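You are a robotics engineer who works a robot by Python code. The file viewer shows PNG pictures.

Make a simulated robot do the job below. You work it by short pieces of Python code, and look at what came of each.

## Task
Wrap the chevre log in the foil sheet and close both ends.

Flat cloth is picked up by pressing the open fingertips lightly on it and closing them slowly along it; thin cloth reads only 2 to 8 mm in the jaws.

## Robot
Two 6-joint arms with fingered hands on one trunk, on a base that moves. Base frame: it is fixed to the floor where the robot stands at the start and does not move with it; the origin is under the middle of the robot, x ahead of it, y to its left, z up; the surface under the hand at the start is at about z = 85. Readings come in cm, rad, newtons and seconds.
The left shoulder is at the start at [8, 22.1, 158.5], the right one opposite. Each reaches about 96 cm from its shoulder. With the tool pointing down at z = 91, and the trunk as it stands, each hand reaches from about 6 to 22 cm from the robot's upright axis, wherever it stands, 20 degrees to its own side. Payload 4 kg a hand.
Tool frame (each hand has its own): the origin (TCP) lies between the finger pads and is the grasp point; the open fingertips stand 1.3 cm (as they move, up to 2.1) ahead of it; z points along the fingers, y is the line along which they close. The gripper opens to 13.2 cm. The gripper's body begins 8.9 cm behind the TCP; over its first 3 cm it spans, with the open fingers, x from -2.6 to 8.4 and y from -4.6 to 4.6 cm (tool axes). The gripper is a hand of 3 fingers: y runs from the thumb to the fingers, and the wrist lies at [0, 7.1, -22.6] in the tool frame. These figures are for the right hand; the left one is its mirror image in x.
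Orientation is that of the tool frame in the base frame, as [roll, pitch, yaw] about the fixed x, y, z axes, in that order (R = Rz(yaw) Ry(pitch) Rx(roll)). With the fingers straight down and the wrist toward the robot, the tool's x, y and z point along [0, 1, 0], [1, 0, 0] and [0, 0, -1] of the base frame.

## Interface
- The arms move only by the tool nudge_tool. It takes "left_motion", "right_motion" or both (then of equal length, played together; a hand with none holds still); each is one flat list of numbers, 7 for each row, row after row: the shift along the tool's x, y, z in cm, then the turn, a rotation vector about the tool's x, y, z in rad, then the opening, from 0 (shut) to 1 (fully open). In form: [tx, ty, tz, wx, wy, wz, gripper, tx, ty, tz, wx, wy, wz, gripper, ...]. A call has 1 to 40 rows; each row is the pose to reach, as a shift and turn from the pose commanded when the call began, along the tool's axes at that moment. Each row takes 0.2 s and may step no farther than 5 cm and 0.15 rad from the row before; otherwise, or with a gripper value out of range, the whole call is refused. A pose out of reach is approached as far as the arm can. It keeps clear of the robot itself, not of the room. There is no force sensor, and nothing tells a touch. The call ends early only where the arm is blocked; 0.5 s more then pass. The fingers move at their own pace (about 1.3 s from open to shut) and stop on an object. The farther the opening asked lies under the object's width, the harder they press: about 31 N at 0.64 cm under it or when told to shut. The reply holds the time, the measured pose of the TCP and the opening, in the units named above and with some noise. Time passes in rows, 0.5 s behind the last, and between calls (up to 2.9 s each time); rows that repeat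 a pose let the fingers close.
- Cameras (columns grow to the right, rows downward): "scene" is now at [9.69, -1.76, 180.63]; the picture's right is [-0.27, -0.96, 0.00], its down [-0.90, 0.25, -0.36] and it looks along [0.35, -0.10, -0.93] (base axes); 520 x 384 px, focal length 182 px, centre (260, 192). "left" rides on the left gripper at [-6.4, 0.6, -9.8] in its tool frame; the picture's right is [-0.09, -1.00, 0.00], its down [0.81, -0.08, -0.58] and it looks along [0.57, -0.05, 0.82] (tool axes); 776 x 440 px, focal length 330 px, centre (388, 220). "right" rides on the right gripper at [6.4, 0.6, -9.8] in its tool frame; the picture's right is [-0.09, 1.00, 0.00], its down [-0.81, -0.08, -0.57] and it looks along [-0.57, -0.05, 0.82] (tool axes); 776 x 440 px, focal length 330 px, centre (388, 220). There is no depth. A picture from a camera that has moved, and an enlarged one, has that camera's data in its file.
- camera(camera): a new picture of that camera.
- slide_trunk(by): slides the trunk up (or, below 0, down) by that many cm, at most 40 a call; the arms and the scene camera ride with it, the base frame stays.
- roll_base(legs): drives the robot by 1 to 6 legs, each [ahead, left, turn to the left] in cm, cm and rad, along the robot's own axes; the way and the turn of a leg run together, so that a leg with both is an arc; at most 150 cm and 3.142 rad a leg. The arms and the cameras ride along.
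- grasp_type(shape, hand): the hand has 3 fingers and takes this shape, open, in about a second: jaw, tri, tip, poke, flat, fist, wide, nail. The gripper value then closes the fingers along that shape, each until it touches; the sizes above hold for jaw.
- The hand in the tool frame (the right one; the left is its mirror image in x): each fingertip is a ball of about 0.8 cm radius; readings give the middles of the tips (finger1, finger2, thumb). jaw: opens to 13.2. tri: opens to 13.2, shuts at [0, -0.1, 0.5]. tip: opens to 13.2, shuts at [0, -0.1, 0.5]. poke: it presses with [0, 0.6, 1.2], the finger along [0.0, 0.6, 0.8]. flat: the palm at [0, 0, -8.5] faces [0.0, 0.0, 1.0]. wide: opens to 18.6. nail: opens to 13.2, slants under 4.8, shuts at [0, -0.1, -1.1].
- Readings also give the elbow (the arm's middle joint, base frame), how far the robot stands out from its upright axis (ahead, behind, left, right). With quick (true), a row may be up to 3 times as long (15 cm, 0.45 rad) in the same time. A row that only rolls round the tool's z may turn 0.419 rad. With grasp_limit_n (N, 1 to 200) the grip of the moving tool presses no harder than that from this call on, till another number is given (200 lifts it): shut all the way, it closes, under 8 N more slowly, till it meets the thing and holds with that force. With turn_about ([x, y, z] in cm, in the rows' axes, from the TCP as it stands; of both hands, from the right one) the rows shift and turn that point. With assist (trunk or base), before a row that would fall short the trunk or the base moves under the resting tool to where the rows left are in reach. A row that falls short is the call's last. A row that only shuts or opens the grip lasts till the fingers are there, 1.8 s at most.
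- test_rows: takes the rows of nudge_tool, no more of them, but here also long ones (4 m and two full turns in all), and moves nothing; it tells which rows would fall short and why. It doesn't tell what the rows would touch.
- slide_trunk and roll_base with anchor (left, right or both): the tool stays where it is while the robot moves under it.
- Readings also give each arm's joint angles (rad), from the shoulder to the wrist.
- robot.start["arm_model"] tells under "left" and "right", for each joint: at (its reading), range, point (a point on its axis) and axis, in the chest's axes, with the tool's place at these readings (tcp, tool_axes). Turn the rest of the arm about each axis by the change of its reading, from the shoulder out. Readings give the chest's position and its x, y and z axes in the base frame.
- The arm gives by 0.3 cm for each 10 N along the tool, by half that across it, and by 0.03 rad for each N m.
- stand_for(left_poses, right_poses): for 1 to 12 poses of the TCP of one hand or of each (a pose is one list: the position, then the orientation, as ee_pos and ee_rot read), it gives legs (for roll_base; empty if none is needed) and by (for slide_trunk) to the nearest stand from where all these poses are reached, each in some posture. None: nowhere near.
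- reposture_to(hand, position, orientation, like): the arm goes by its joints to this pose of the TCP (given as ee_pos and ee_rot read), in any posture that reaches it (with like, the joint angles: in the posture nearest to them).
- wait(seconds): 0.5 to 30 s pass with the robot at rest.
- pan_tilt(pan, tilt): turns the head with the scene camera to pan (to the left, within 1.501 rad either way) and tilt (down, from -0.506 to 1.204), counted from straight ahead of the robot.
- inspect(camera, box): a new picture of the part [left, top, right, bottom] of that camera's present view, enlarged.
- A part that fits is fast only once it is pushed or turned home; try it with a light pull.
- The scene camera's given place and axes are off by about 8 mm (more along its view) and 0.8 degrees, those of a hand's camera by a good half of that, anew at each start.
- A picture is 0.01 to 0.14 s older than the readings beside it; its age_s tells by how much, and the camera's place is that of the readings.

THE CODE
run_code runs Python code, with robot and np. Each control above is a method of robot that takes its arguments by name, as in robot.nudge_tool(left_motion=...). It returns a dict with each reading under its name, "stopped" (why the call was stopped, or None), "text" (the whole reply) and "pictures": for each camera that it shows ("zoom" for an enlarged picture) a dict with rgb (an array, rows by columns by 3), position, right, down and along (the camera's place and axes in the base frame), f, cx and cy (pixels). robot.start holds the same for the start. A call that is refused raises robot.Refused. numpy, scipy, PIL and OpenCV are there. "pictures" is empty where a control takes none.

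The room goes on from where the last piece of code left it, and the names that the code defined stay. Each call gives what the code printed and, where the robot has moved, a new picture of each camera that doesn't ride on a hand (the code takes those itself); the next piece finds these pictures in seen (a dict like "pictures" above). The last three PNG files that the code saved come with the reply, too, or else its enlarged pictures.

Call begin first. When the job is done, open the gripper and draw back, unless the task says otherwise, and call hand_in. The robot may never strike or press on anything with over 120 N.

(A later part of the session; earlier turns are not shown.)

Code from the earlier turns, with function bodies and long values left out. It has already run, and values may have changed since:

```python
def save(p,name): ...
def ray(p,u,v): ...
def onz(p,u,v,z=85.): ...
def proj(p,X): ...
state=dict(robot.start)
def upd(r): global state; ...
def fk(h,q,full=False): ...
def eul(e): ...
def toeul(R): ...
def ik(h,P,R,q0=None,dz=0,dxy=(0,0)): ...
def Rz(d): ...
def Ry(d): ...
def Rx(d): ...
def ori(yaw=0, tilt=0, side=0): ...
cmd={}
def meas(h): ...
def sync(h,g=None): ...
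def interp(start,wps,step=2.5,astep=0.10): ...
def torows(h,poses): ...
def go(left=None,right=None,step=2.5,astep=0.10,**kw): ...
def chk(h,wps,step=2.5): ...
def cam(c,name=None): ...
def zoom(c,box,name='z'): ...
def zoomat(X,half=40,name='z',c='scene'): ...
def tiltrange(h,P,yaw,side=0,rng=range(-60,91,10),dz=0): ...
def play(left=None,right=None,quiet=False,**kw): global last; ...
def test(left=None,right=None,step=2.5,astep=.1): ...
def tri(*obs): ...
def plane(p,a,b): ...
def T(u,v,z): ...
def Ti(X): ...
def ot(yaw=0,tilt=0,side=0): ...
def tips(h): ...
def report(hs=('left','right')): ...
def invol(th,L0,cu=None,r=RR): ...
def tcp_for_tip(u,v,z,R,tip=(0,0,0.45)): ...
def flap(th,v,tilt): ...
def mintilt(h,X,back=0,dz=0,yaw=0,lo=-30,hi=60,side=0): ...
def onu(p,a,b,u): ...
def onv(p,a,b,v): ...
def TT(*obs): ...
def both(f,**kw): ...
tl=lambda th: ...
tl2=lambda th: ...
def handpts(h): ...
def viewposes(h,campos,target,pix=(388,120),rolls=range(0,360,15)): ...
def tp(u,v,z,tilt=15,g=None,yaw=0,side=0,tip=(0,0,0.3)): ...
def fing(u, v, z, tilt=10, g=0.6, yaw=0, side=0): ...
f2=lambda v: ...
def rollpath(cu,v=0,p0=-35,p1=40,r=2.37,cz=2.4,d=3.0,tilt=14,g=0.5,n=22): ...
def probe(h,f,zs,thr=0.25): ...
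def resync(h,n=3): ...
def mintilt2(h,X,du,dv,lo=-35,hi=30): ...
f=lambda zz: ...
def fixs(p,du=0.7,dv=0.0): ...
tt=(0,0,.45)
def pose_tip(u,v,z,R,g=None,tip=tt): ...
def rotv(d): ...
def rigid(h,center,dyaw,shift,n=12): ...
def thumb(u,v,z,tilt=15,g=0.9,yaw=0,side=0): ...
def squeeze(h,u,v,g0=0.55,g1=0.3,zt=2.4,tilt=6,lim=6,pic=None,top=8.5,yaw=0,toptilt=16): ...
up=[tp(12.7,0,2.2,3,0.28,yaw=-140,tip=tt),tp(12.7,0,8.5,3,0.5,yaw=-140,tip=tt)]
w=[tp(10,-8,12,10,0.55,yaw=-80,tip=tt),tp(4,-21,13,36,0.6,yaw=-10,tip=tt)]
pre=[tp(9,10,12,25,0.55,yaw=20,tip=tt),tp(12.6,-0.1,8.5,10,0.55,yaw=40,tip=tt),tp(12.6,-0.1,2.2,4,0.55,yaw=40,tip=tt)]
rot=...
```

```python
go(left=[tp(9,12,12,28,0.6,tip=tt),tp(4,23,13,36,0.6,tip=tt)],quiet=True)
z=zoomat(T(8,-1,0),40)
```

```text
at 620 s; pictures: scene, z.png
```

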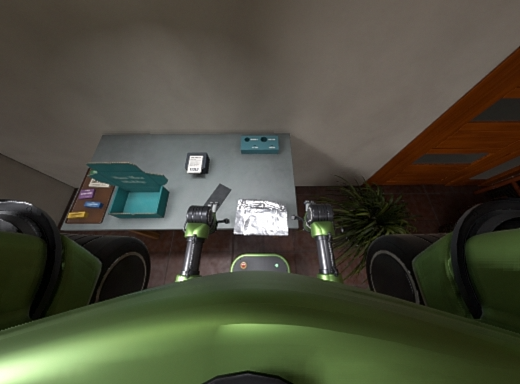

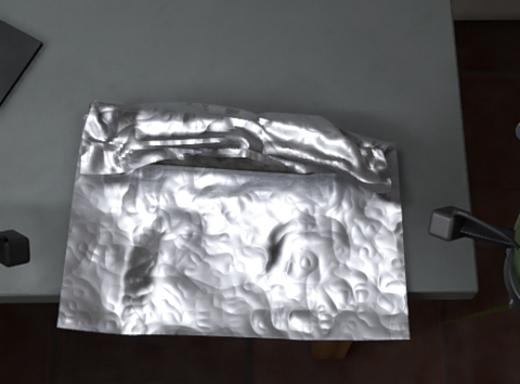

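```python
zf=fixs(z)
print([Ti(onz(zf,*uv,85.2)) for uv in [(57,327),(410,339)]],[Ti(onz(zf,*uv,86.5)) for uv in [(140,167),(335,174)]])
r=upd(robot.roll_base(legs=[[-9,0,0]])); resync('left',1);resync('right',1); print(state['robot x, y, heading'],Ti(state['chest position']))
VC=0.5; V=10.3
W={}
for h,v in (('left',VC+V),('right',VC-V)):
    W[h]=[(T(-10,v*1.5,9),ot(0,60),.35),(T(-7,v,0.1),ot(0,80),.35)]
assert test(**W)
go(**W); pl=cam('left');pr=cam('right'); z=zoomat(T(5,0,0),46)
```

```text
[array([-2.58, 15.6 ,  0.2 ]), array([ -3.62, -12.74,   0.2 ])] [array([10.51,  9.19,  1.5 ]), array([ 9.84, -7.16,  1.5 ])]
[-12.09, -13.99, 0.054] [-41.01   1.89  73.42]
left: T=[-7.   10.85  0.12] err=[0.   0.05 0.02] aerr=[-0.17  0.15 -0.07] gap=4.53 tips=[[-5.87, 9.66, 3.09], [-5.8, 12.03, 3.16], [-7.14, 10.82, -3.12]]
right: T=[-6.76 -9.69  0.15] err=[0.24 0.11 0.05] aerr=[-0.17  0.33 -0.29] gap=4.62 tips=[[-5.67, -8.48, 3.07], [-5.72, -10.92, 3.13], [-6.96, -9.69, -3.07]]
at 627 s; pictures: scene, left.png, right.png, z.png
```

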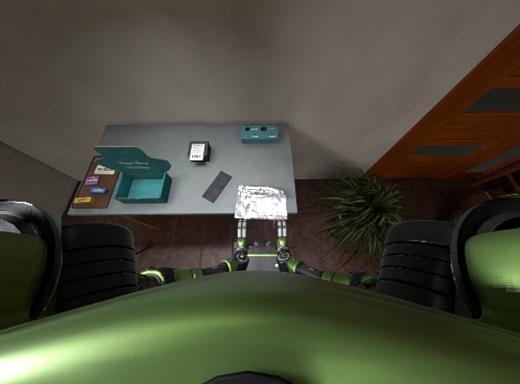

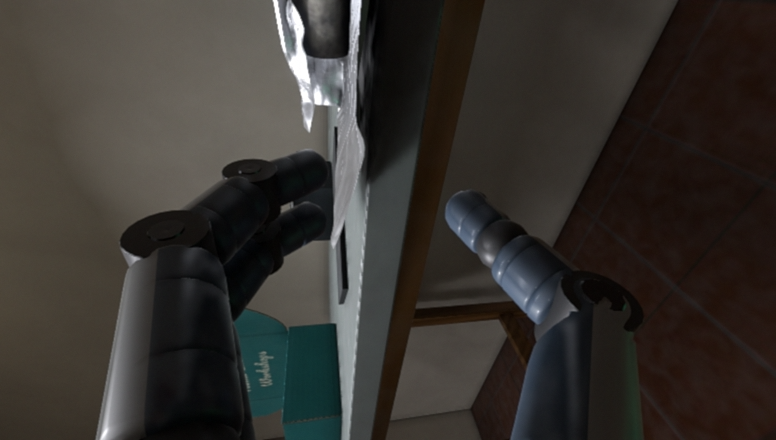

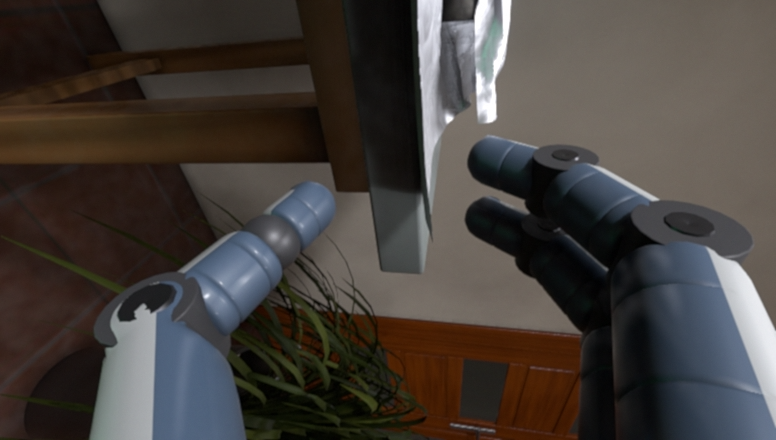

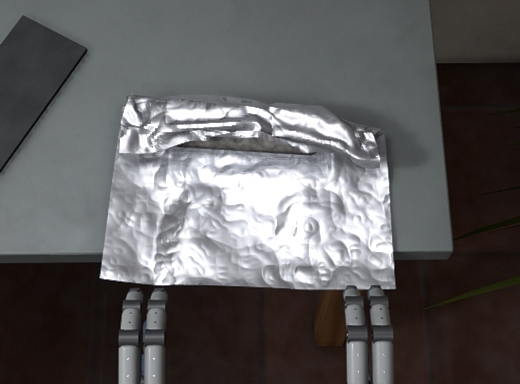

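```python
zf=fixs(z)
cl,e1=TT((pl,334,247),(zf,99,279)); cr,e2=TT((pr,432,242),(zf,395,289)); print(cl,e1,cr,e2)
print('inner corners',TT((pl,309,132),(zf,117,153)),TT((pr,486,123),(zf,378,168)))
print('log ends',onu(pl,326,57,10.8),onu(pr,460,21,10.3))
```

```text
[-3.31 15.55  1.91] [0.1, 0.1] [ -4.38 -12.69   1.47] [0.32, 0.32]
inner corners (array([ 9.07, 14.24,  3.3 ]), [0.04, 0.04]) (array([  6.9 , -11.34,   4.36]), [0.22, 0.22])
log ends [10.8   9.12  1.88] [10.3  -5.65  2.38]
at 627 s; pictures: none, as the robot has not moved
```

```python
VC=1.4
def flap2(th,h,tilt,g=None,L0=14.1):
    s=1 if h=='left' else -1
    u,zz=invol(th,L0,12.25+0.25*s,2.5); return tp(u,VC+s*V,zz,tilt,g,yaw=-2,tip=tt)
def both2(f,**kw): return go(left=f('left'),right=f('right'),**kw)
def test2(f): return test(f('left'),f('right'))
tl=lambda th:max(82-(th-6)*0.9,27)
f0=lambda h:[tp(-6.5,VC+(V if h=='left' else -V),1.4,82,.35,yaw=-2,tip=tt),flap2(6,h,82)]
f1=lambda h:[flap2(th,h,tl(th)) for th in np.arange(9,73,3)]
assert test2(lambda h:f0(h)+f1(h))
both2(f0,step=1,quiet=True)
both2(lambda h:[(None,None,0.1,4),(None,None,0.025,5),(None,None,0.025,3)],grasp_limit_n=8)
both2(f1); pl=cam('left');pr=cam('right'); z=zoomat(T(10,0,0),46)
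```

```text
left: T=[-2.06 11.75  1.46] err=[-0.09  0.04  0.04] aerr=[-0.12 -0.08  0.16] gap=0.02 tips=[[-1.58, 10.48, 1.97], [-1.37, 12.92, 1.98], [-1.9, 11.81, 0.71]]
right: T=[-2.45 -8.87  1.39] err=[ 0.02  0.01 -0.03] aerr=[-0.16  0.21 -0.24] gap=0.22 tips=[[-1.61, -7.7, 2.32], [-1.75, -10.0, 2.32], [-2.21, -8.83, 0.23]]
left: T=[ 6.55 11.69 12.38] err=[ 0.02 -0.02 -0.07] aerr=[-0.17  0.04 -0.19] gap=0.29 tips=[[7.51, 10.37, 12.37], [7.77, 12.82, 12.33], [5.81, 11.79, 11.63]]
right: T=[ 6.25 -8.91 12.21] err=[ 0.22 -0.01 -0.24] aerr=[ 0.01  0.21 -0.01] gap=0.22 tips=[[7.52, -7.75, 12.1], [7.39, -10.05, 12.13], [5.44, -8.83, 11.35]]
at 639 s; pictures: scene, left.png, right.png, z.png
```

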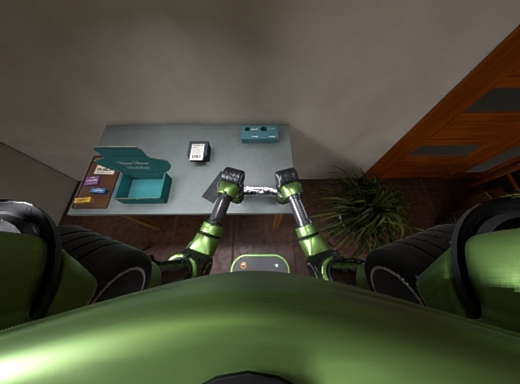

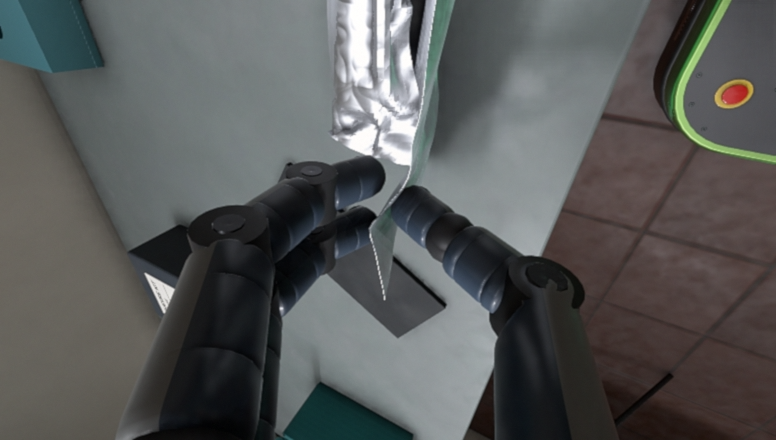

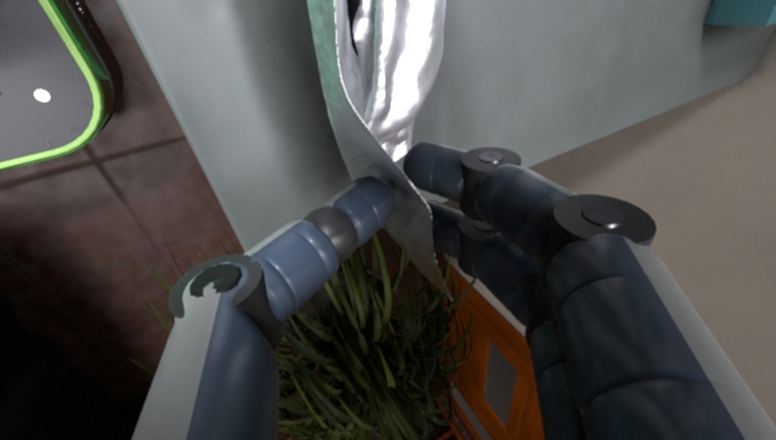

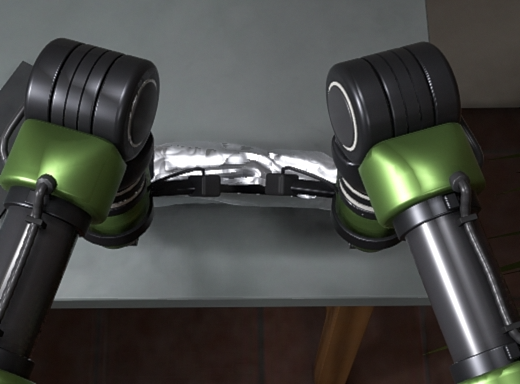

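```python
def sweep(th,h,L0,tilt,g,v=None):
    s=1 if h=='left' else -1
    u,zz=invol(th,L0,12.25+0.25*s,2.55); t=np.radians(th)
    return thumb(u-0.85*np.sin(t),(VC+s*V) if v is None else v,zz-0.85*np.cos(t),tilt,g,yaw=-2)
f0=lambda h:[sweep(72,h,14.0-k*0.2,27+k*0.8,0.025+k*0.08) for k in range(1,9)]
f1=lambda h:[sweep(th,h,12.3,float(np.interp(th,[72,120,170],[34,32,26])),0.66) for th in np.arange(75,141,3.5)]
for h in cmd: chk(h,f0(h)+f1(h))
assert test2(lambda h:f0(h)+f1(h))
both2(f0,quiet=True); both2(f1); pl=cam('left');pr=cam('right'); z=zoomat(T(12,0,0),46)
```

```text
left worst 0.0 margin 0.13 q [-0.25  0.29  0.    1.28  0.04 -1.75  0.23]
right worst 0.0 margin 0.13 q [-0.24  0.28  0.    1.3   0.05 -1.75  0.27]
left: T=[19.17 11.57 11.94] err=[ 0.06  0.02 -0.06] aerr=[ 0.05 -0.22 -0.07] gap=8.78 tips=[[23.99, 10.22, 14.05], [24.01, 12.58, 14.11], [14.85, 11.69, 8.87]]
right: T=[18.62 -8.88 11.77] err=[ 0.01  0.17 -0.23] aerr=[-0.11  0.19 -0.19] gap=8.79 tips=[[23.4, -7.88, 13.87], [23.33, -10.29, 13.95], [14.34, -8.69, 8.71]]
at 646 s; pictures: scene, left.png, right.png, z.png
```

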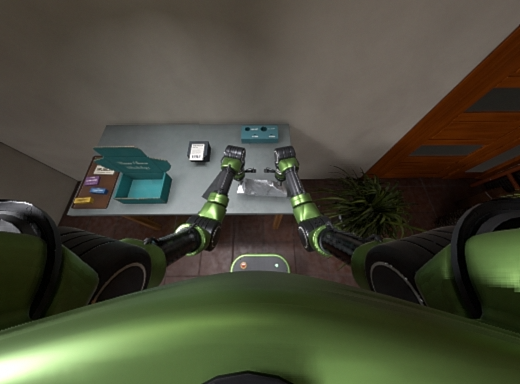

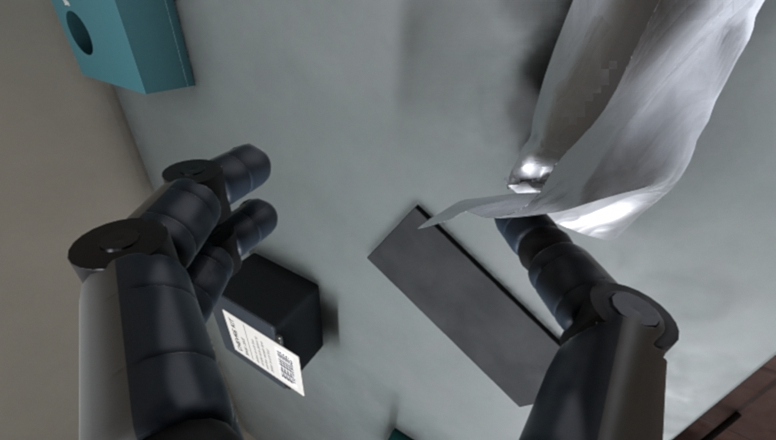

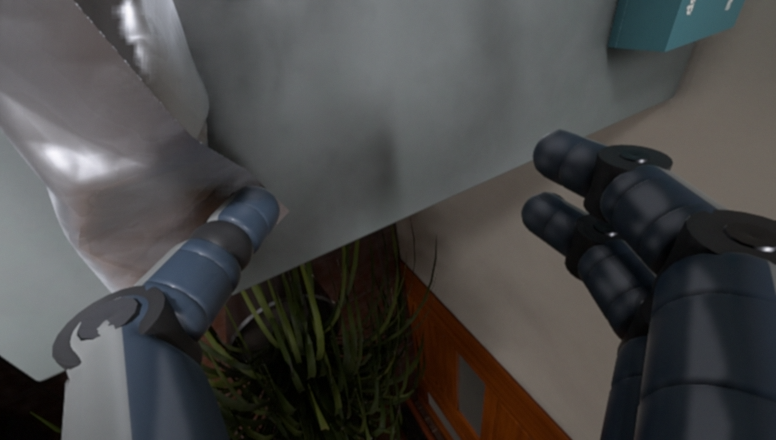

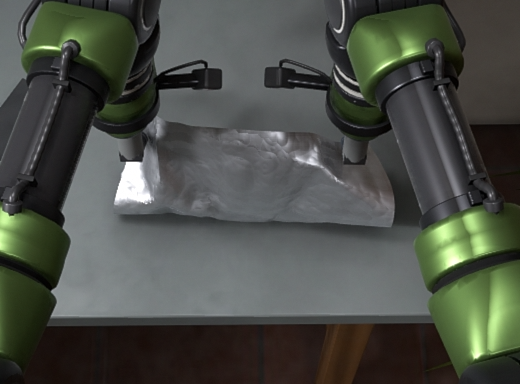

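```python
go(left=[thumb(12.5,14.5,11.5,32,0.66),thumb(8,19,13,36,0.66)],right=[thumb(12,-11,12,32,0.66),thumb(6,-16,13.5,38,0.66)],step=1.2,quiet=True)
pl=cam('left');pr=cam('right'); z=zoomat(T(12,0,0),40)
```

```text
at 649 s; pictures: scene, left.png, right.png, z.png
```

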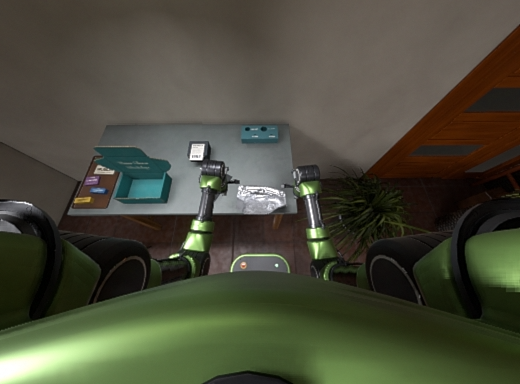

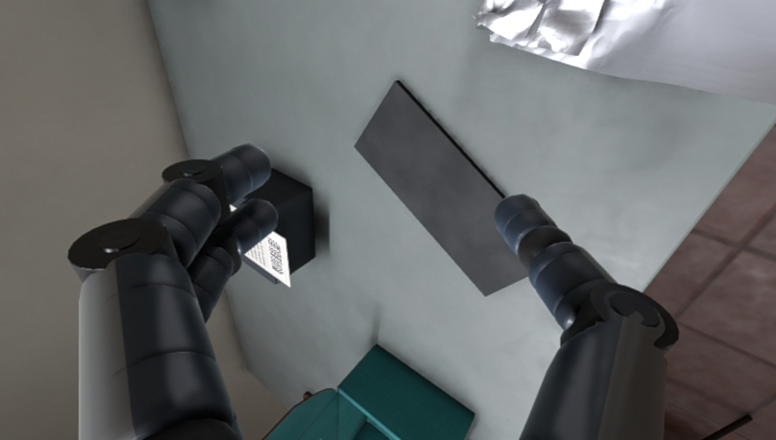

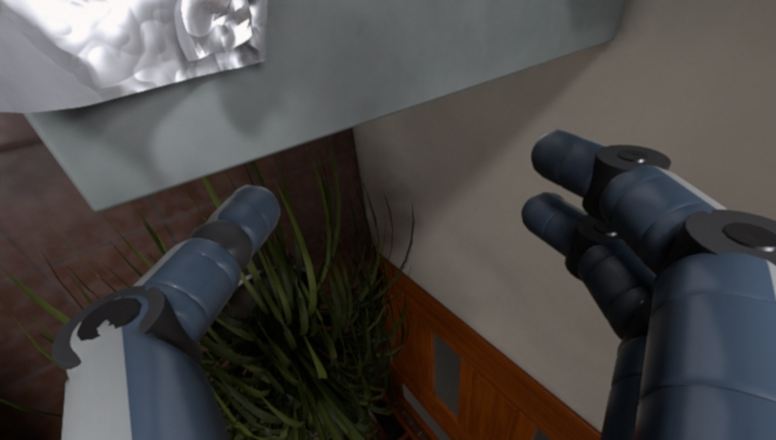

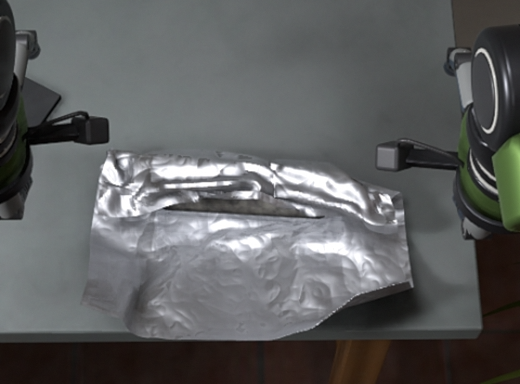

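```python
zf=fixs(z)
print('log near-bottom line',[Ti(onz(zf,*uv,86.5)) for uv in [(160,209),(326,218)]],'far side',[Ti(onz(zf,*uv,88)) for uv in [(200,157),(300,163)]])
go(left=[tp(2,22,13,38,0.6,tip=tt)],quiet=True)
w=[tp(-4,-14,15,45,0.8,tip=tt),tp(-10,-2,11,55,0.8,tip=tt),tp(-10,1.5,6,62,0.8,tip=tt)]
chk('right',w); assert test(right=w)
go(right=w); pr=cam('right'); z=zoomat(T(8,0,0),40)
```

```text
log near-bottom line [array([10.5 ,  8.83,  1.5 ]), array([ 9.6 , -5.57,  1.5 ])] far side [array([14.78,  5.36,  3.  ]), array([14.17, -3.36,  3.  ])]
right worst 0.0 margin 0.23 q [-1.29 -0.34  0.    1.61 -0.4  -1.18  1.42]
right: T=[-10.54   1.5    6.07] err=[-0.14 -0.   -0.14] aerr=[-0.23  0.2   0.34] gap=10.75 tips=[[-7.21, 2.74, 11.25], [-7.2, 0.34, 11.11], [-13.07, 1.48, 0.34]]
at 654 s; pictures: scene, right.png, z.png
```

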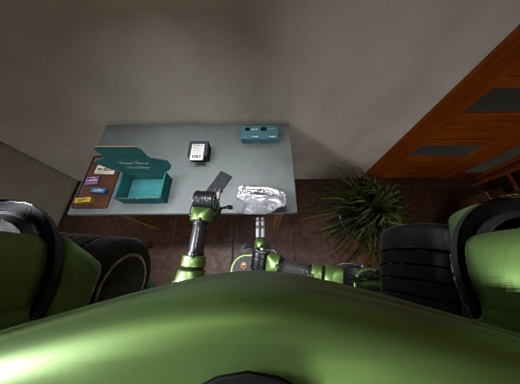

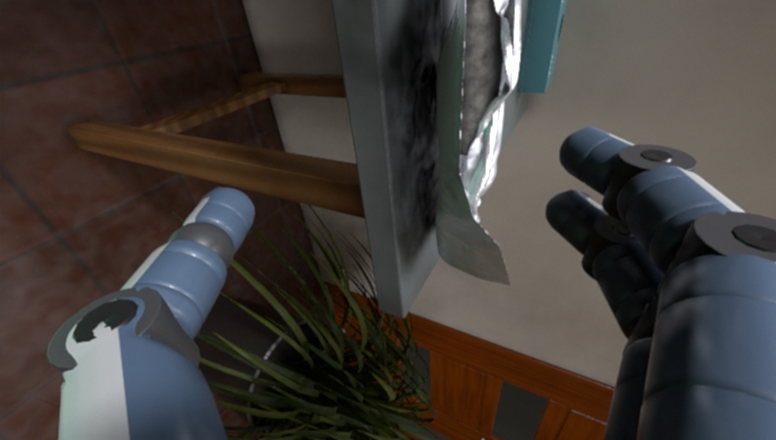

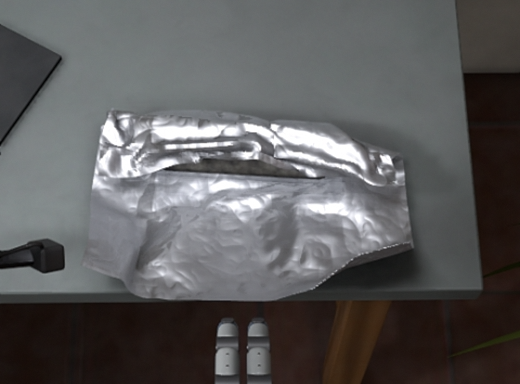

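```python
print(onv(pr,463,60,1.6),TT((pr,509,283),(fixs(z),412,247)))
CU2=12.1; VM=1.6
def sw(th,L0,tilt,g,r=2.6,off=0.9):
    u,zz=invol(th,L0,CU2,r); t=np.radians(th)
    return fing(u-off*np.sin(t),VM,zz-off*np.cos(t),tilt,g,yaw=-3.5)
w0=[fing(-7,VM,2.0,68,0.02,yaw=-3.5),fing(-3.5,VM,1.3,68,0.02,yaw=-3.5),fing(-0.8,VM,1.7,66,0.02,yaw=-3.5)]
ths=np.arange(12,101,4)
w1=[sw(th,np.interp(th,[12,50,100],[12.6,11.8,10.3]),np.interp(th,[12,60,100],[64,36,22]),0.02) for th in ths]
ths2=np.arange(104,181,4)
w2=[sw(th,10.3,np.interp(th,[100,180],[22,15]),np.interp(th,[100,155],[0.02,0.5])) for th in ths2]
w3=[fing(CU2+3.8*np.sin(a),VM,2.4+3.8*np.cos(a),np.interp(a,[0.6,1.5],[15,11]),0.5,yaw=-3.5) for a in np.radians(np.arange(40,86,7))]
chk('right',w0+w1+w2+w3); assert test(right=w0+w1+w2+w3)
go(right=w0[:1],quiet=True); go(right=[(None,None,None,4)],quiet=True); go(right=w0[1:],step=1); pr=cam('right','a')
go(right=w1); pr=cam('right','b'); z=zoomat(T(10,0,0),40)
```

```text
[16.35  1.6   0.28] (array([  0.51, -11.31,   9.49]), [0.09, 0.09])
right worst 0.0 margin 0.22 q [-0.43  0.55  0.    0.6   0.23 -1.6   0.44]
right: T=[-1.49  1.56  0.81] err=[ 0.14 -0.09 -0.24] aerr=[-0.28  0.04 -0.06] gap=0.21 tips=[[-0.66, 2.69, 1.45], [-0.7, 0.3, 1.54], [-1.58, 1.57, -0.35]]
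right: T=[8.73 1.76 8.78] err=[ 0.13  0.09 -0.02] aerr=[-0.17 -0.02 -0.06] gap=0.26 tips=[[9.8, 2.87, 8.72], [9.78, 0.48, 8.7], [7.86, 1.82, 8.01]]
at 664 s; pictures: scene, a.png, b.png, z.png
```

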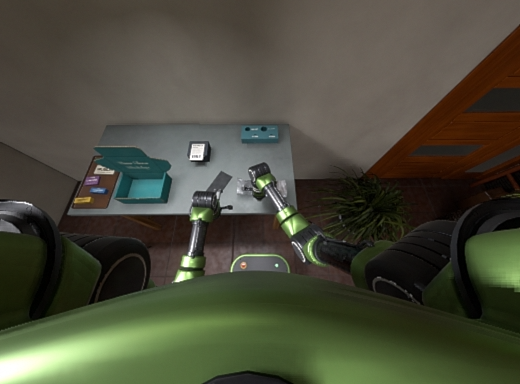

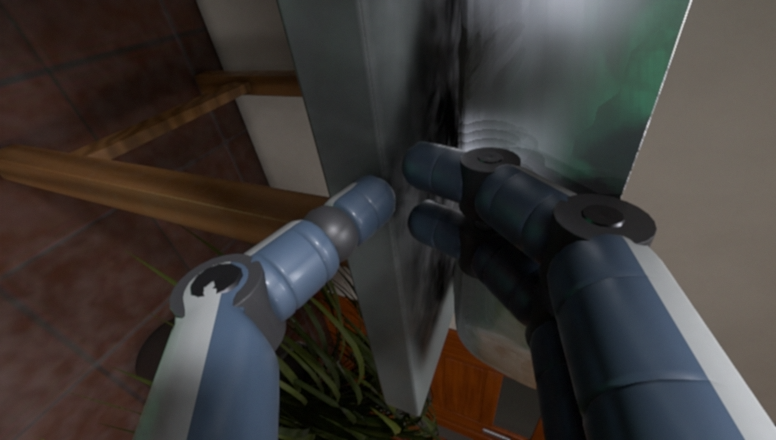

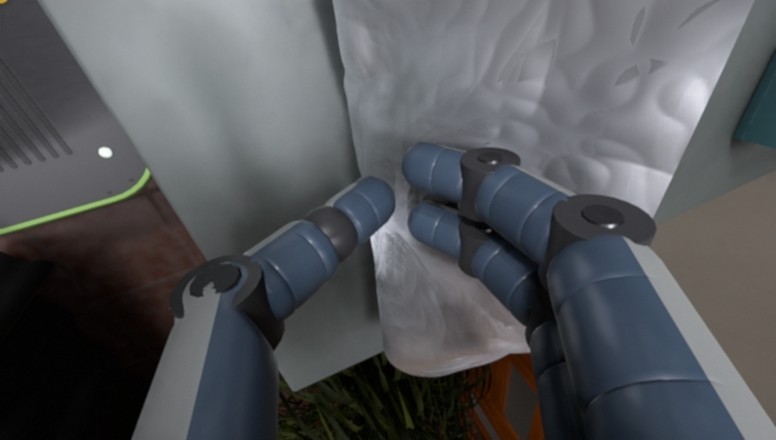

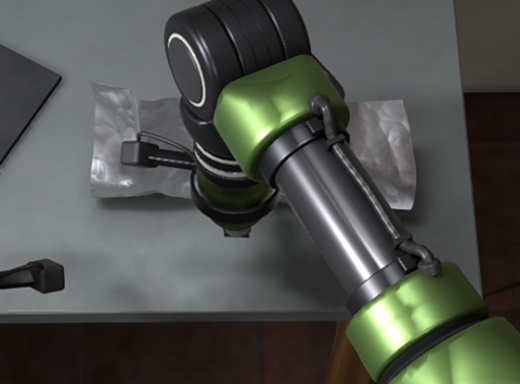

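```python
print(Ti(onz(pr,350,110,87.4)),Ti(onz(pr,372,240,87.4)))
go(right=w2); pr=cam('right','a'); z=zoomat(T(12,0,0),40)
```

```text
[9.49 3.52 2.4 ] [ 9.1  -4.49  2.4 ]
right: T=[10.18  1.84  5.14] err=[ 0.03 -0.01 -0.18] aerr=[-0.23 -0.03 -0.  ] gap=6.56 tips=[[14.28, 2.81, 5.68], [14.19, 0.37, 5.68], [6.24, 2.14, 3.65]]
at 668 s; pictures: scene, a.png, z.png
```

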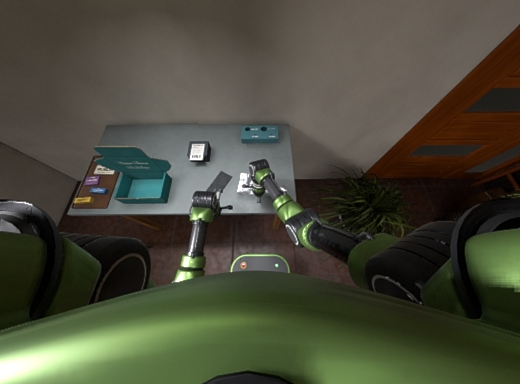

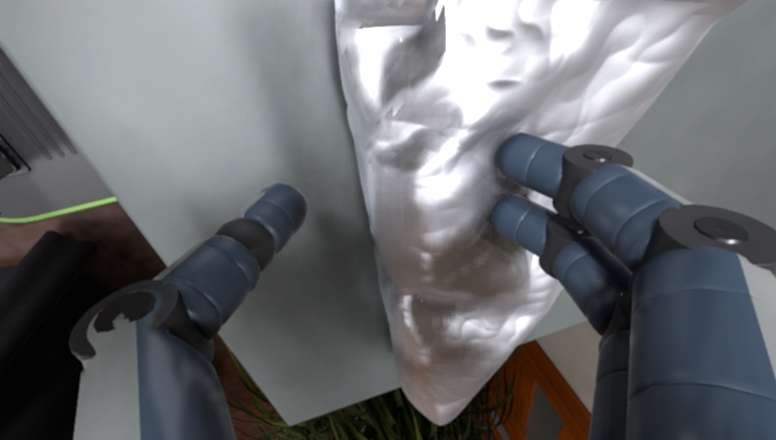

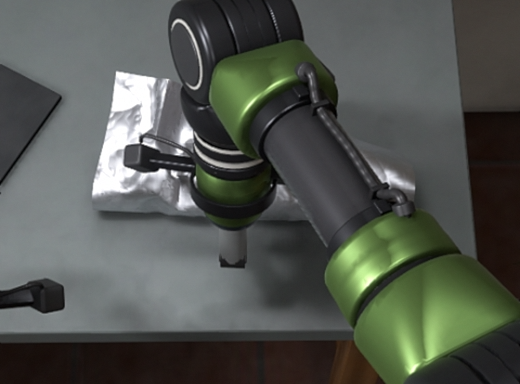

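```python
go(right=w3,step=0.4)
go(right=[tp(12.0,1.7,2.2,10,0.45,yaw=-3.5,tip=tt)],step=0.3,quiet=True)
go(right=[(None,None,0.3,5),(None,None,0.3,5)],grasp_limit_n=7); pr=cam('right','a'); z=zoomat(T(12,0,0),40); pl=cam('left')
```

```text
right: T=[11.83  2.12  2.59] err=[ 0.07  0.27 -0.03] aerr=[-0.   -0.07  0.11] gap=6.55 tips=[[15.95, 3.1, 2.88], [15.87, 0.66, 2.86], [7.8, 2.43, 1.36]]
right: T=[12.02  1.84  2.71] err=[0.1  0.14 0.07] aerr=[-0.05  0.06  0.05] gap=4.68 tips=[[15.28, 2.88, 2.8], [15.1, 0.44, 2.79], [8.92, 2.09, 1.79]]
at 676 s; pictures: scene, a.png, z.png, left.png
```

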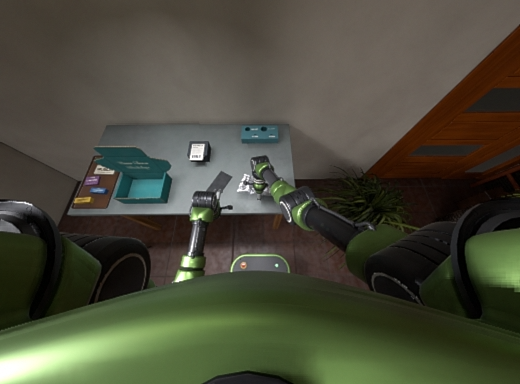

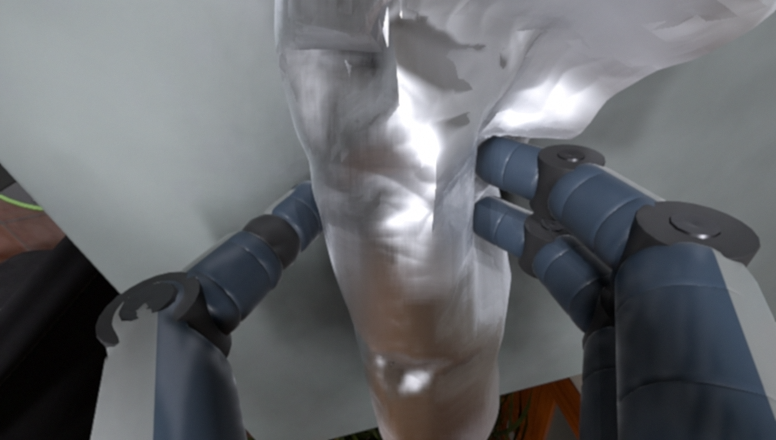

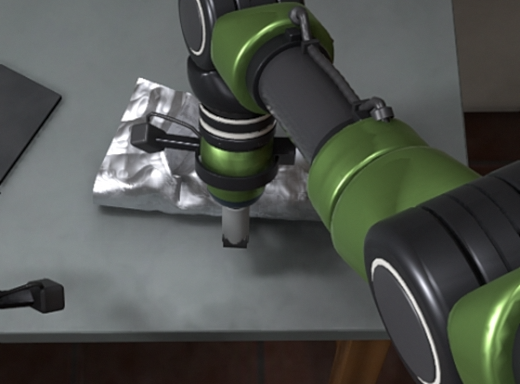

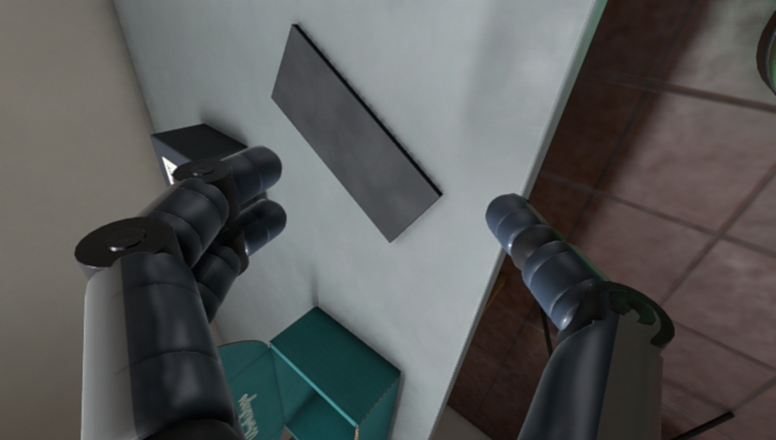

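```python
go(right=[(None,None,0.5,4),(None,None,0.5,2)],quiet=True); pr=cam('right','a')
go(right=[tp(12.0,1.7,5.5,12,0.52,yaw=-3.5,tip=tt),tp(12.0,1.7,9,18,0.52,yaw=-3.5,tip=tt)],step=0.8,quiet=True); pr=cam('right','b')
go(right=[tp(6,-16,13,35,0.6,tip=tt)],quiet=True); z=zoomat(T(12,0,0),36)
```

```text
at 685 s; pictures: scene, a.png, b.png, z.png
```

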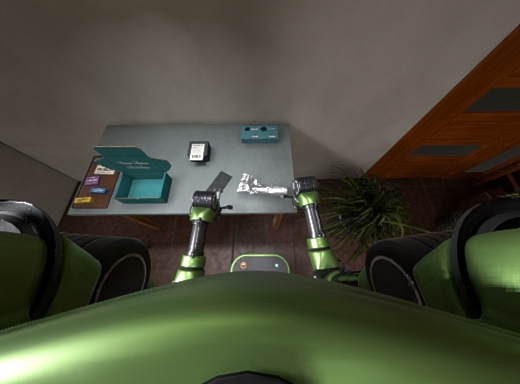

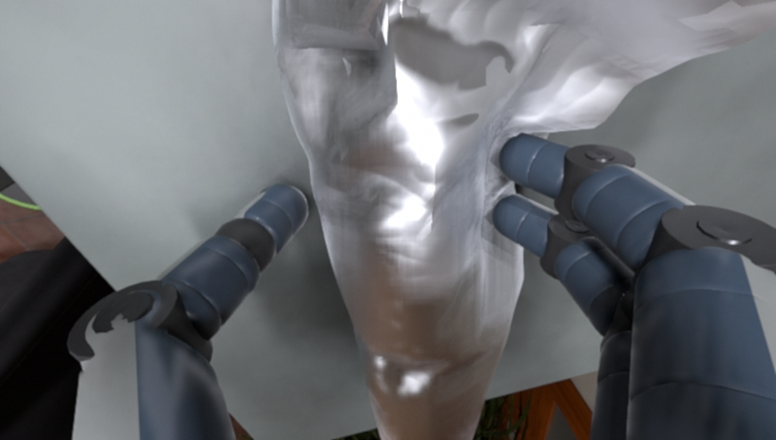

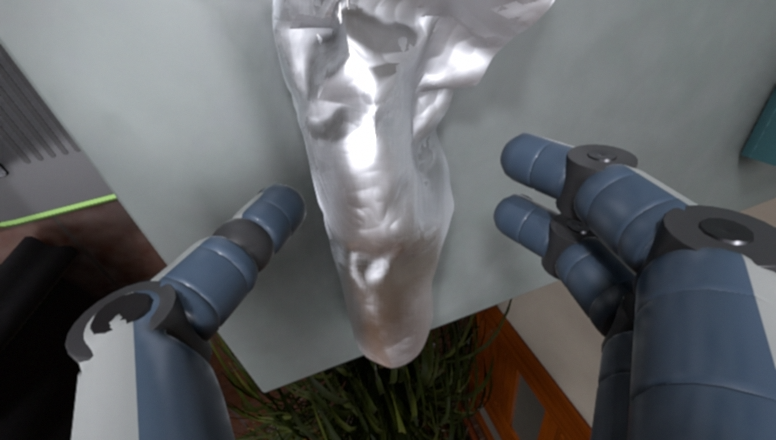

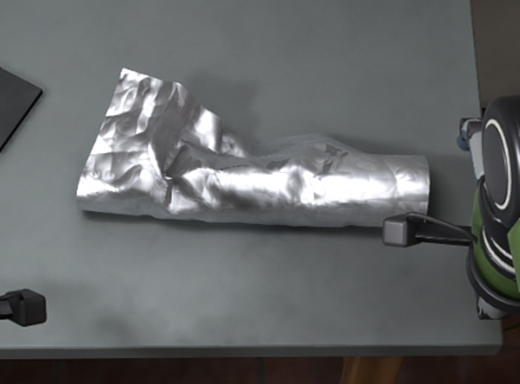

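```python
go(right=[tp(2,-22,13,38,0.6,tip=tt)],quiet=True)
r=upd(robot.roll_base(legs=[[5,0,0]])); resync('left',1);resync('right',1)
zf=fixs(z)
w=[tp(8,14,15,34,0.7,tip=tt),tp(10,6,15,32,0.7,tip=tt)]
assert test(left=w); go(left=w,quiet=True); pl=cam('left')
```

```text
at 692 s; pictures: scene, left.png
```

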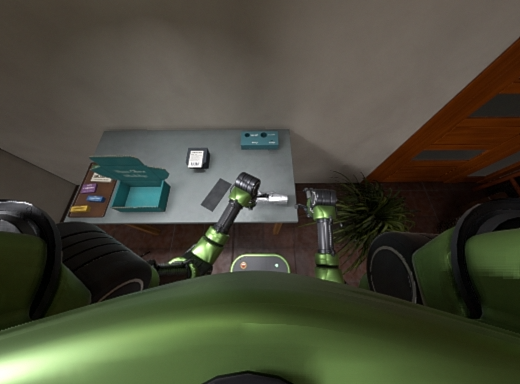

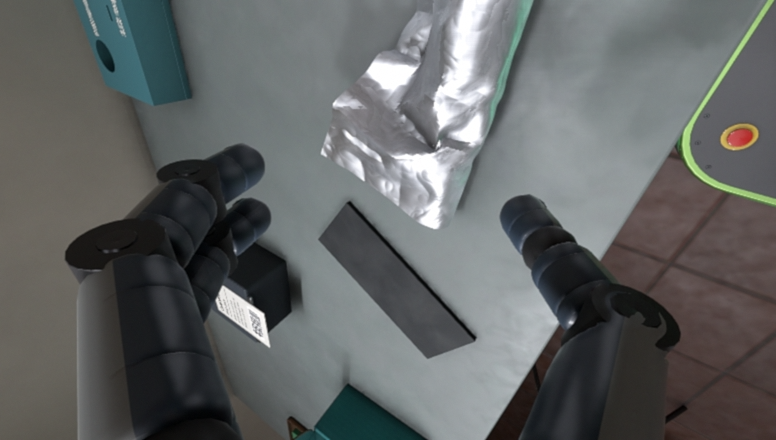

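```python
for a_,b_ in [((321,153),(123,68)),((333,102),(180,85)),((377,55),(218,118)),((437,149),(169,178)),((437,229),(77,196))]: print(TT((pl,*a_),(zf,*b_)))
```

```text
(array([21.62, 11.1 ,  5.35]), [0.03, 0.03])
(array([19.51,  6.43,  6.36]), [0.05, 0.05])
(array([17.81,  3.47,  3.97]), [0.05, 0.05])
(array([11.41,  7.19,  6.54]), [0.12, 0.12])
(array([11.13, 14.49,  3.93]), [0.15, 0.15])
at 692 s; pictures: none, as the robot has not moved
```

```python
cu=12.45; vv=7.3
w=[fing(16,vv,11,22,0.55,yaw=-3.5),fing(16.3,vv,7.8,16,0.55,yaw=-3.5)]
w1=[fing(16.8,vv,5,12,0.55,yaw=-3.5),fing(16.9,vv,2.6,8,0.55,yaw=-3.5)]
chk('left',w+w1); assert test(left=w+w1)
go(left=w,quiet=True); go(left=w1,step=0.4); pl=cam('left','a')
go(left=[(None,None,0.32,6),(None,None,0.32,4)],grasp_limit_n=7); pl=cam('left','b'); z=zoomat(T(12,0,0),36)
```

```text
left worst 0.0 margin 0.12 q [-0.36  0.33  0.    0.94  0.16 -1.81  0.29]
left: T=[12.29  7.59  2.57] err=[-0.16  0.02  0.09] aerr=[-0.01 -0.11  0.28] gap=7.27 tips=[[16.74, 6.11, 2.76], [16.76, 8.57, 2.7], [7.83, 7.79, 1.5]]
left: T=[12.31  7.6   2.54] err=[-0.14  0.03  0.06] aerr=[-0.01 -0.11  0.28] gap=4.85 tips=[[15.58, 6.25, 2.5], [15.77, 8.62, 2.49], [9.32, 7.77, 1.79]]
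at 700 s; pictures: scene, a.png, b.png, z.png
```

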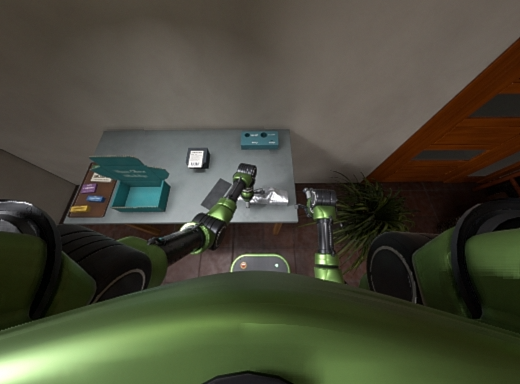

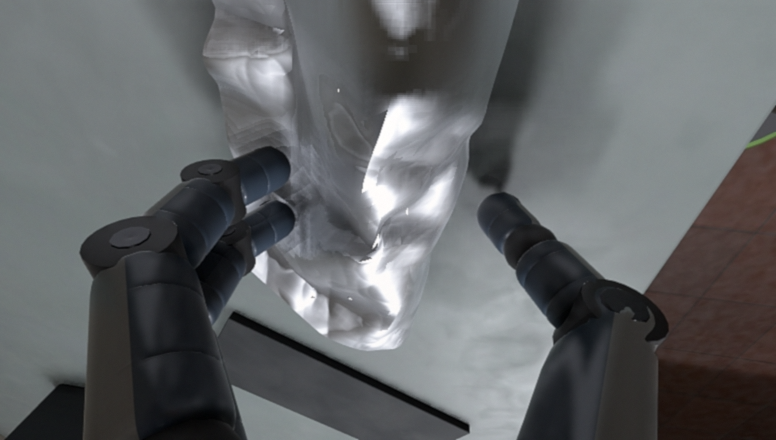

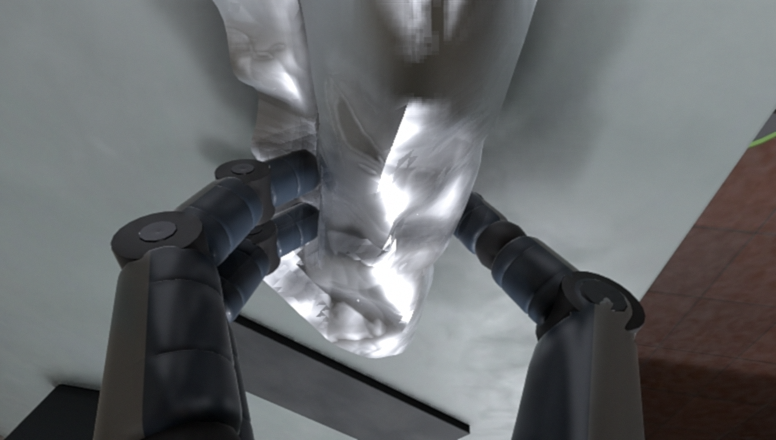

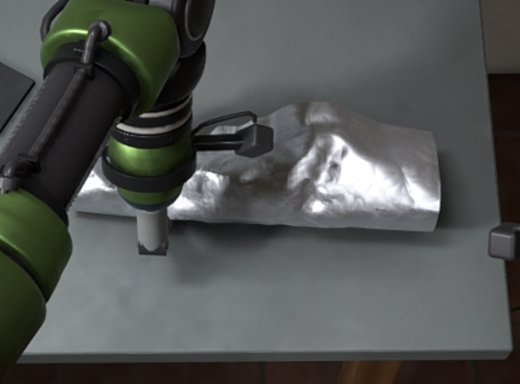

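```python
w=[tp(10,-16,13,28,0.8,tip=tt),tp(12.6,-10.3,10.5,20,0.8,yaw=-3.5,side=8,tip=tt)]
w1=[tp(12.6,-9.6,2.2,6,0.8,yaw=-3.5,side=8,tip=tt)]
chk('right',w+w1); assert test(right=w+w1)
go(right=w); pr=cam('right','a')
```

```text
right worst 0.0 margin 0.08 q [-0.16  0.27  0.    1.02  0.24 -1.85  0.17]
right: T=[ 12.44 -10.38  11.08] err=[-0.01 -0.03  0.16] aerr=[-0.16 -0.08 -0.13] gap=10.57 tips=[[18.28, -9.77, 12.86], [18.2, -12.18, 12.38], [6.78, -9.66, 8.64]]
at 705 s; pictures: scene, a.png
```

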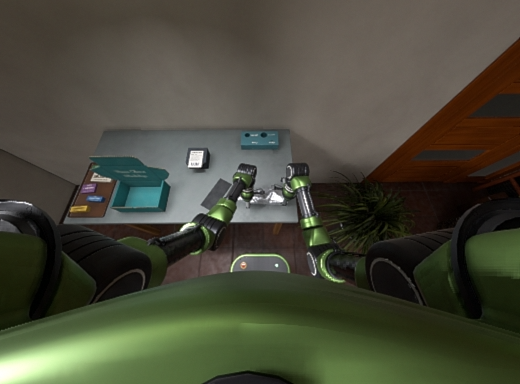

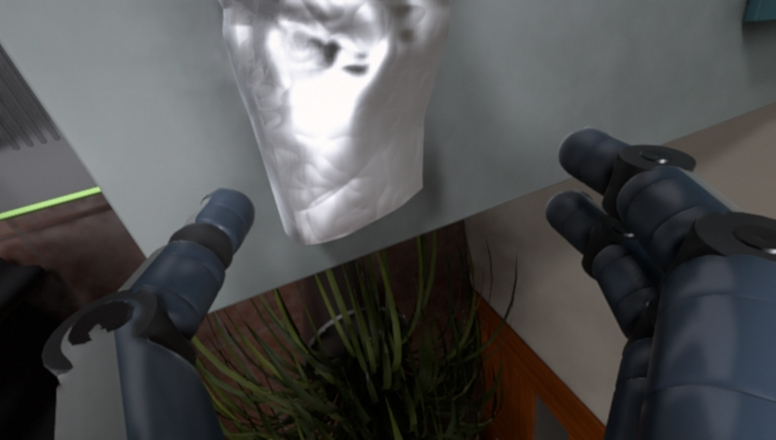

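```python
zf=fixs(z)
print('far corner',TT((pr,422,188),(zf,433,131)))
print('near',TT((pr,295,238),(zf,436,231)))
print('top',TT((pr,315,244),(zf,441,200)))
print('far mid',TT((pr,449,5),(zf,340,106)))
```

```text
far corner (array([ 16.21, -13.11,   4.42]), [0.11, 0.11])
near (array([  8.27, -13.13,   4.48]), [0.44, 0.44])
top (array([  9.46, -12.91,   6.98]), [0.03, 0.03])
far mid (array([12.14, -4.93, 17.24]), [0.0, 0.0])
at 705 s; pictures: none, as the robot has not moved
```

```python
vv=-9.0
kw=dict(yaw=-3.5,side=8)
w=[fing(13,vv,10.5,16,0.5,**kw),fing(13.2,vv,7.6,12,0.5,**kw)]
w1=[fing(14.6,vv,5.6,10,0.52,**kw),fing(15.3,vv,3.6,7,0.52,**kw),fing(15.3,vv,1.9,4,0.5,**kw)]
chk('right',w+w1); assert test(right=w+w1)
go(right=w,step=1,quiet=True); go(right=w1,step=0.4); pr=cam('right','a')
go(right=[tp(11.6,vv,1.7,4,0.25,tip=tt,**kw)+(8,),(None,None,None,3)],grasp_limit_n=10); pr=cam('right','b'); z=zoomat(T(12,0,0),36)
```

```text
right worst 0.0 margin 0.04 q [-0.18  0.27  0.    1.01  0.26 -1.87  0.19]
right: T=[11.21 -8.72  2.11] err=[ 0.03  0.06 -0.  ] aerr=[ 0.01 -0.22  0.02] gap=6.7 tips=[[15.54, -7.71, 2.1], [15.29, -10.11, 1.67], [7.04, -8.37, 1.45]]
right: T=[11.59 -9.04  2.1 ] err=[ 0.03  0.02 -0.04] aerr=[ 0.01 -0.22  0.02] gap=2.53 tips=[[13.81, -7.9, 1.88], [13.57, -10.33, 1.55], [9.69, -8.85, 1.62]]
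at 718 s; pictures: scene, a.png, b.png, z.png
```

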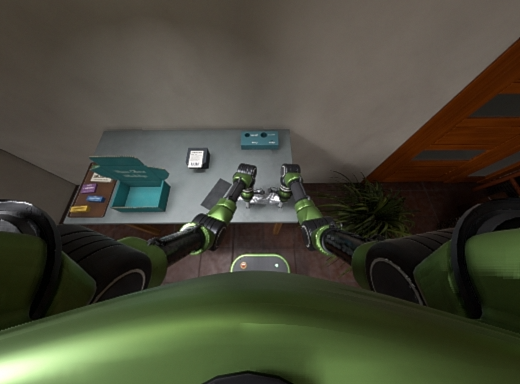

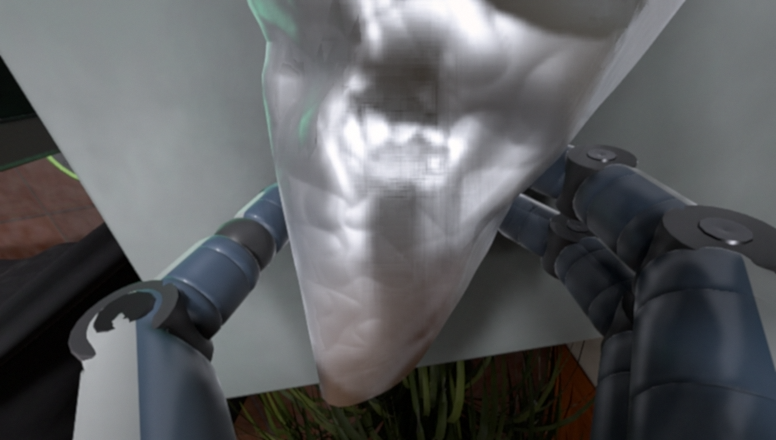

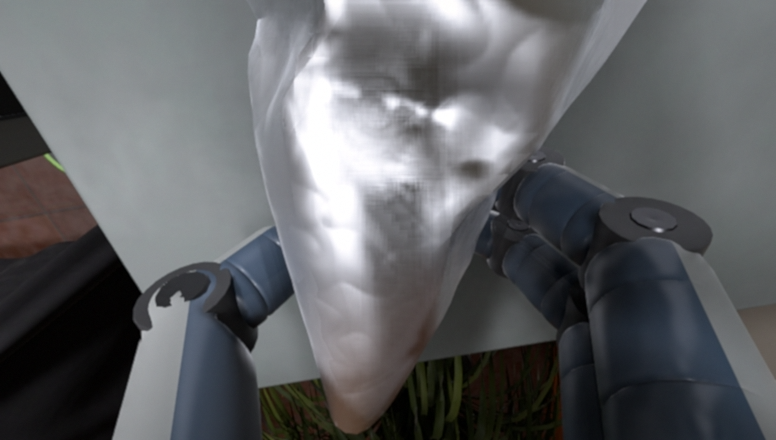

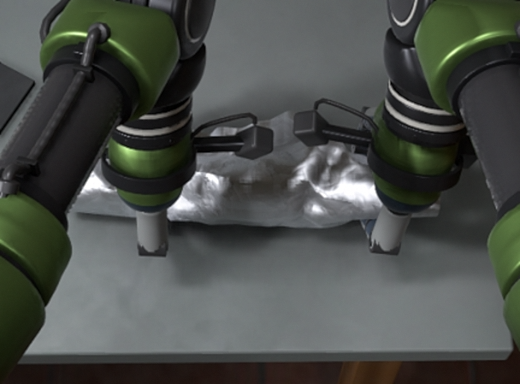

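```python
go(right=[tp(11.6,vv,1.9,4,0.75,tip=tt,**kw)+(6,),(None,None,None,2)],quiet=True)
go(right=[tp(11.6,-13,3.5,6,0.75,tip=tt,**kw),tp(11.6,-17,6,12,0.75,tip=tt,**kw)],step=1,quiet=True)
w=[tp(14,-21,8,35,0.8,yaw=45,tip=tt),tp(17,-20,6,65,0.9,yaw=90,tip=tt)]
chk('right',w); 
if test(right=w): go(right=w)
pr=cam('right','a'); z=zoomat(T(12,0,0),36)
```

```text
right worst 0.0 margin 0.08 q [ 0.37  0.46  0.    0.61  0.42 -1.27 -2.11]
right: T=[ 17.03 -20.52   6.14] err=[ 0.03 -0.11 -0.05] aerr=[ 0.06 -0.17 -0.16] gap=11.86 tips=[[15.82, -17.12, 11.92], [18.27, -17.2, 12.1], [17.08, -23.08, -0.31]]
at 732 s; pictures: scene, a.png, z.png
```

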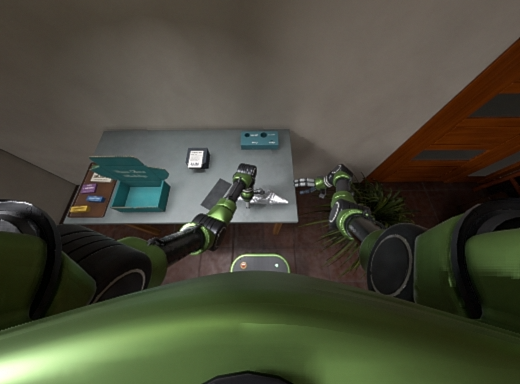

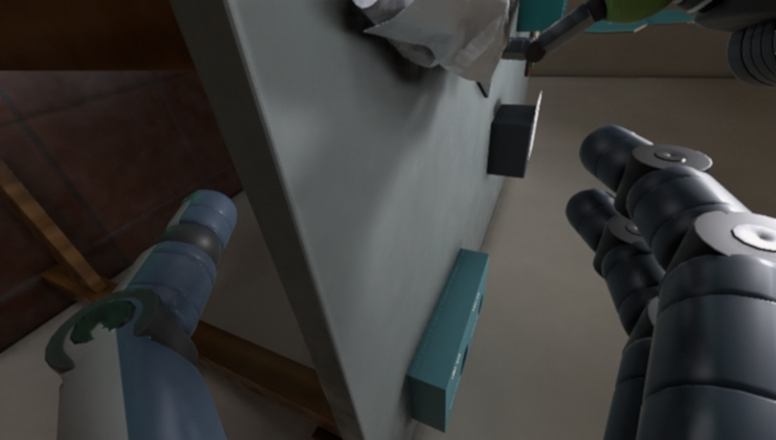

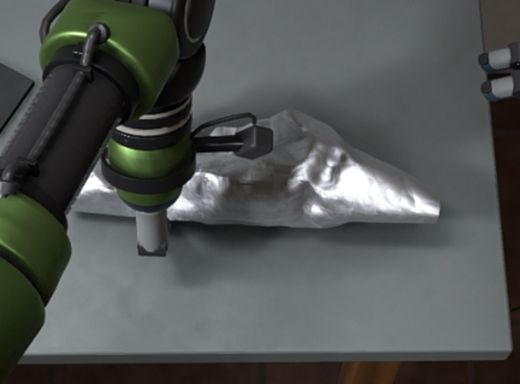

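```python
for yaw,tl_,u_ in [(120,55,17),(115,55,16),(110,55,14),(120,45,17)]:
    w=[tp(u_,-20,7,tl_,0.9,yaw=yaw,tip=tt)]
    if chk('right',w)<0.05 and test(right=w):
        go(right=w); break
pr=cam('right','a'); u,v=proj(pr,T(12,-6,3)); print(u,v); b=zoom('right',[u-160,0,u+160,182],'b')
```

```text
right worst 0.0 margin 0.35 q [ 0.23  0.67  0.    0.38  0.2  -1.24 -2.41]
right: T=[ 17.16 -20.35   7.41] err=[-0.02 -0.03  0.15] aerr=[-0.2   0.08  0.15] gap=11.86 tips=[[13.94, -17.18, 12.51], [16.09, -15.98, 12.68], [19.02, -23.52, 1.52]]
456.556671453275 127.05289666748615
at 736 s; pictures: scene, a.png, b.png
```

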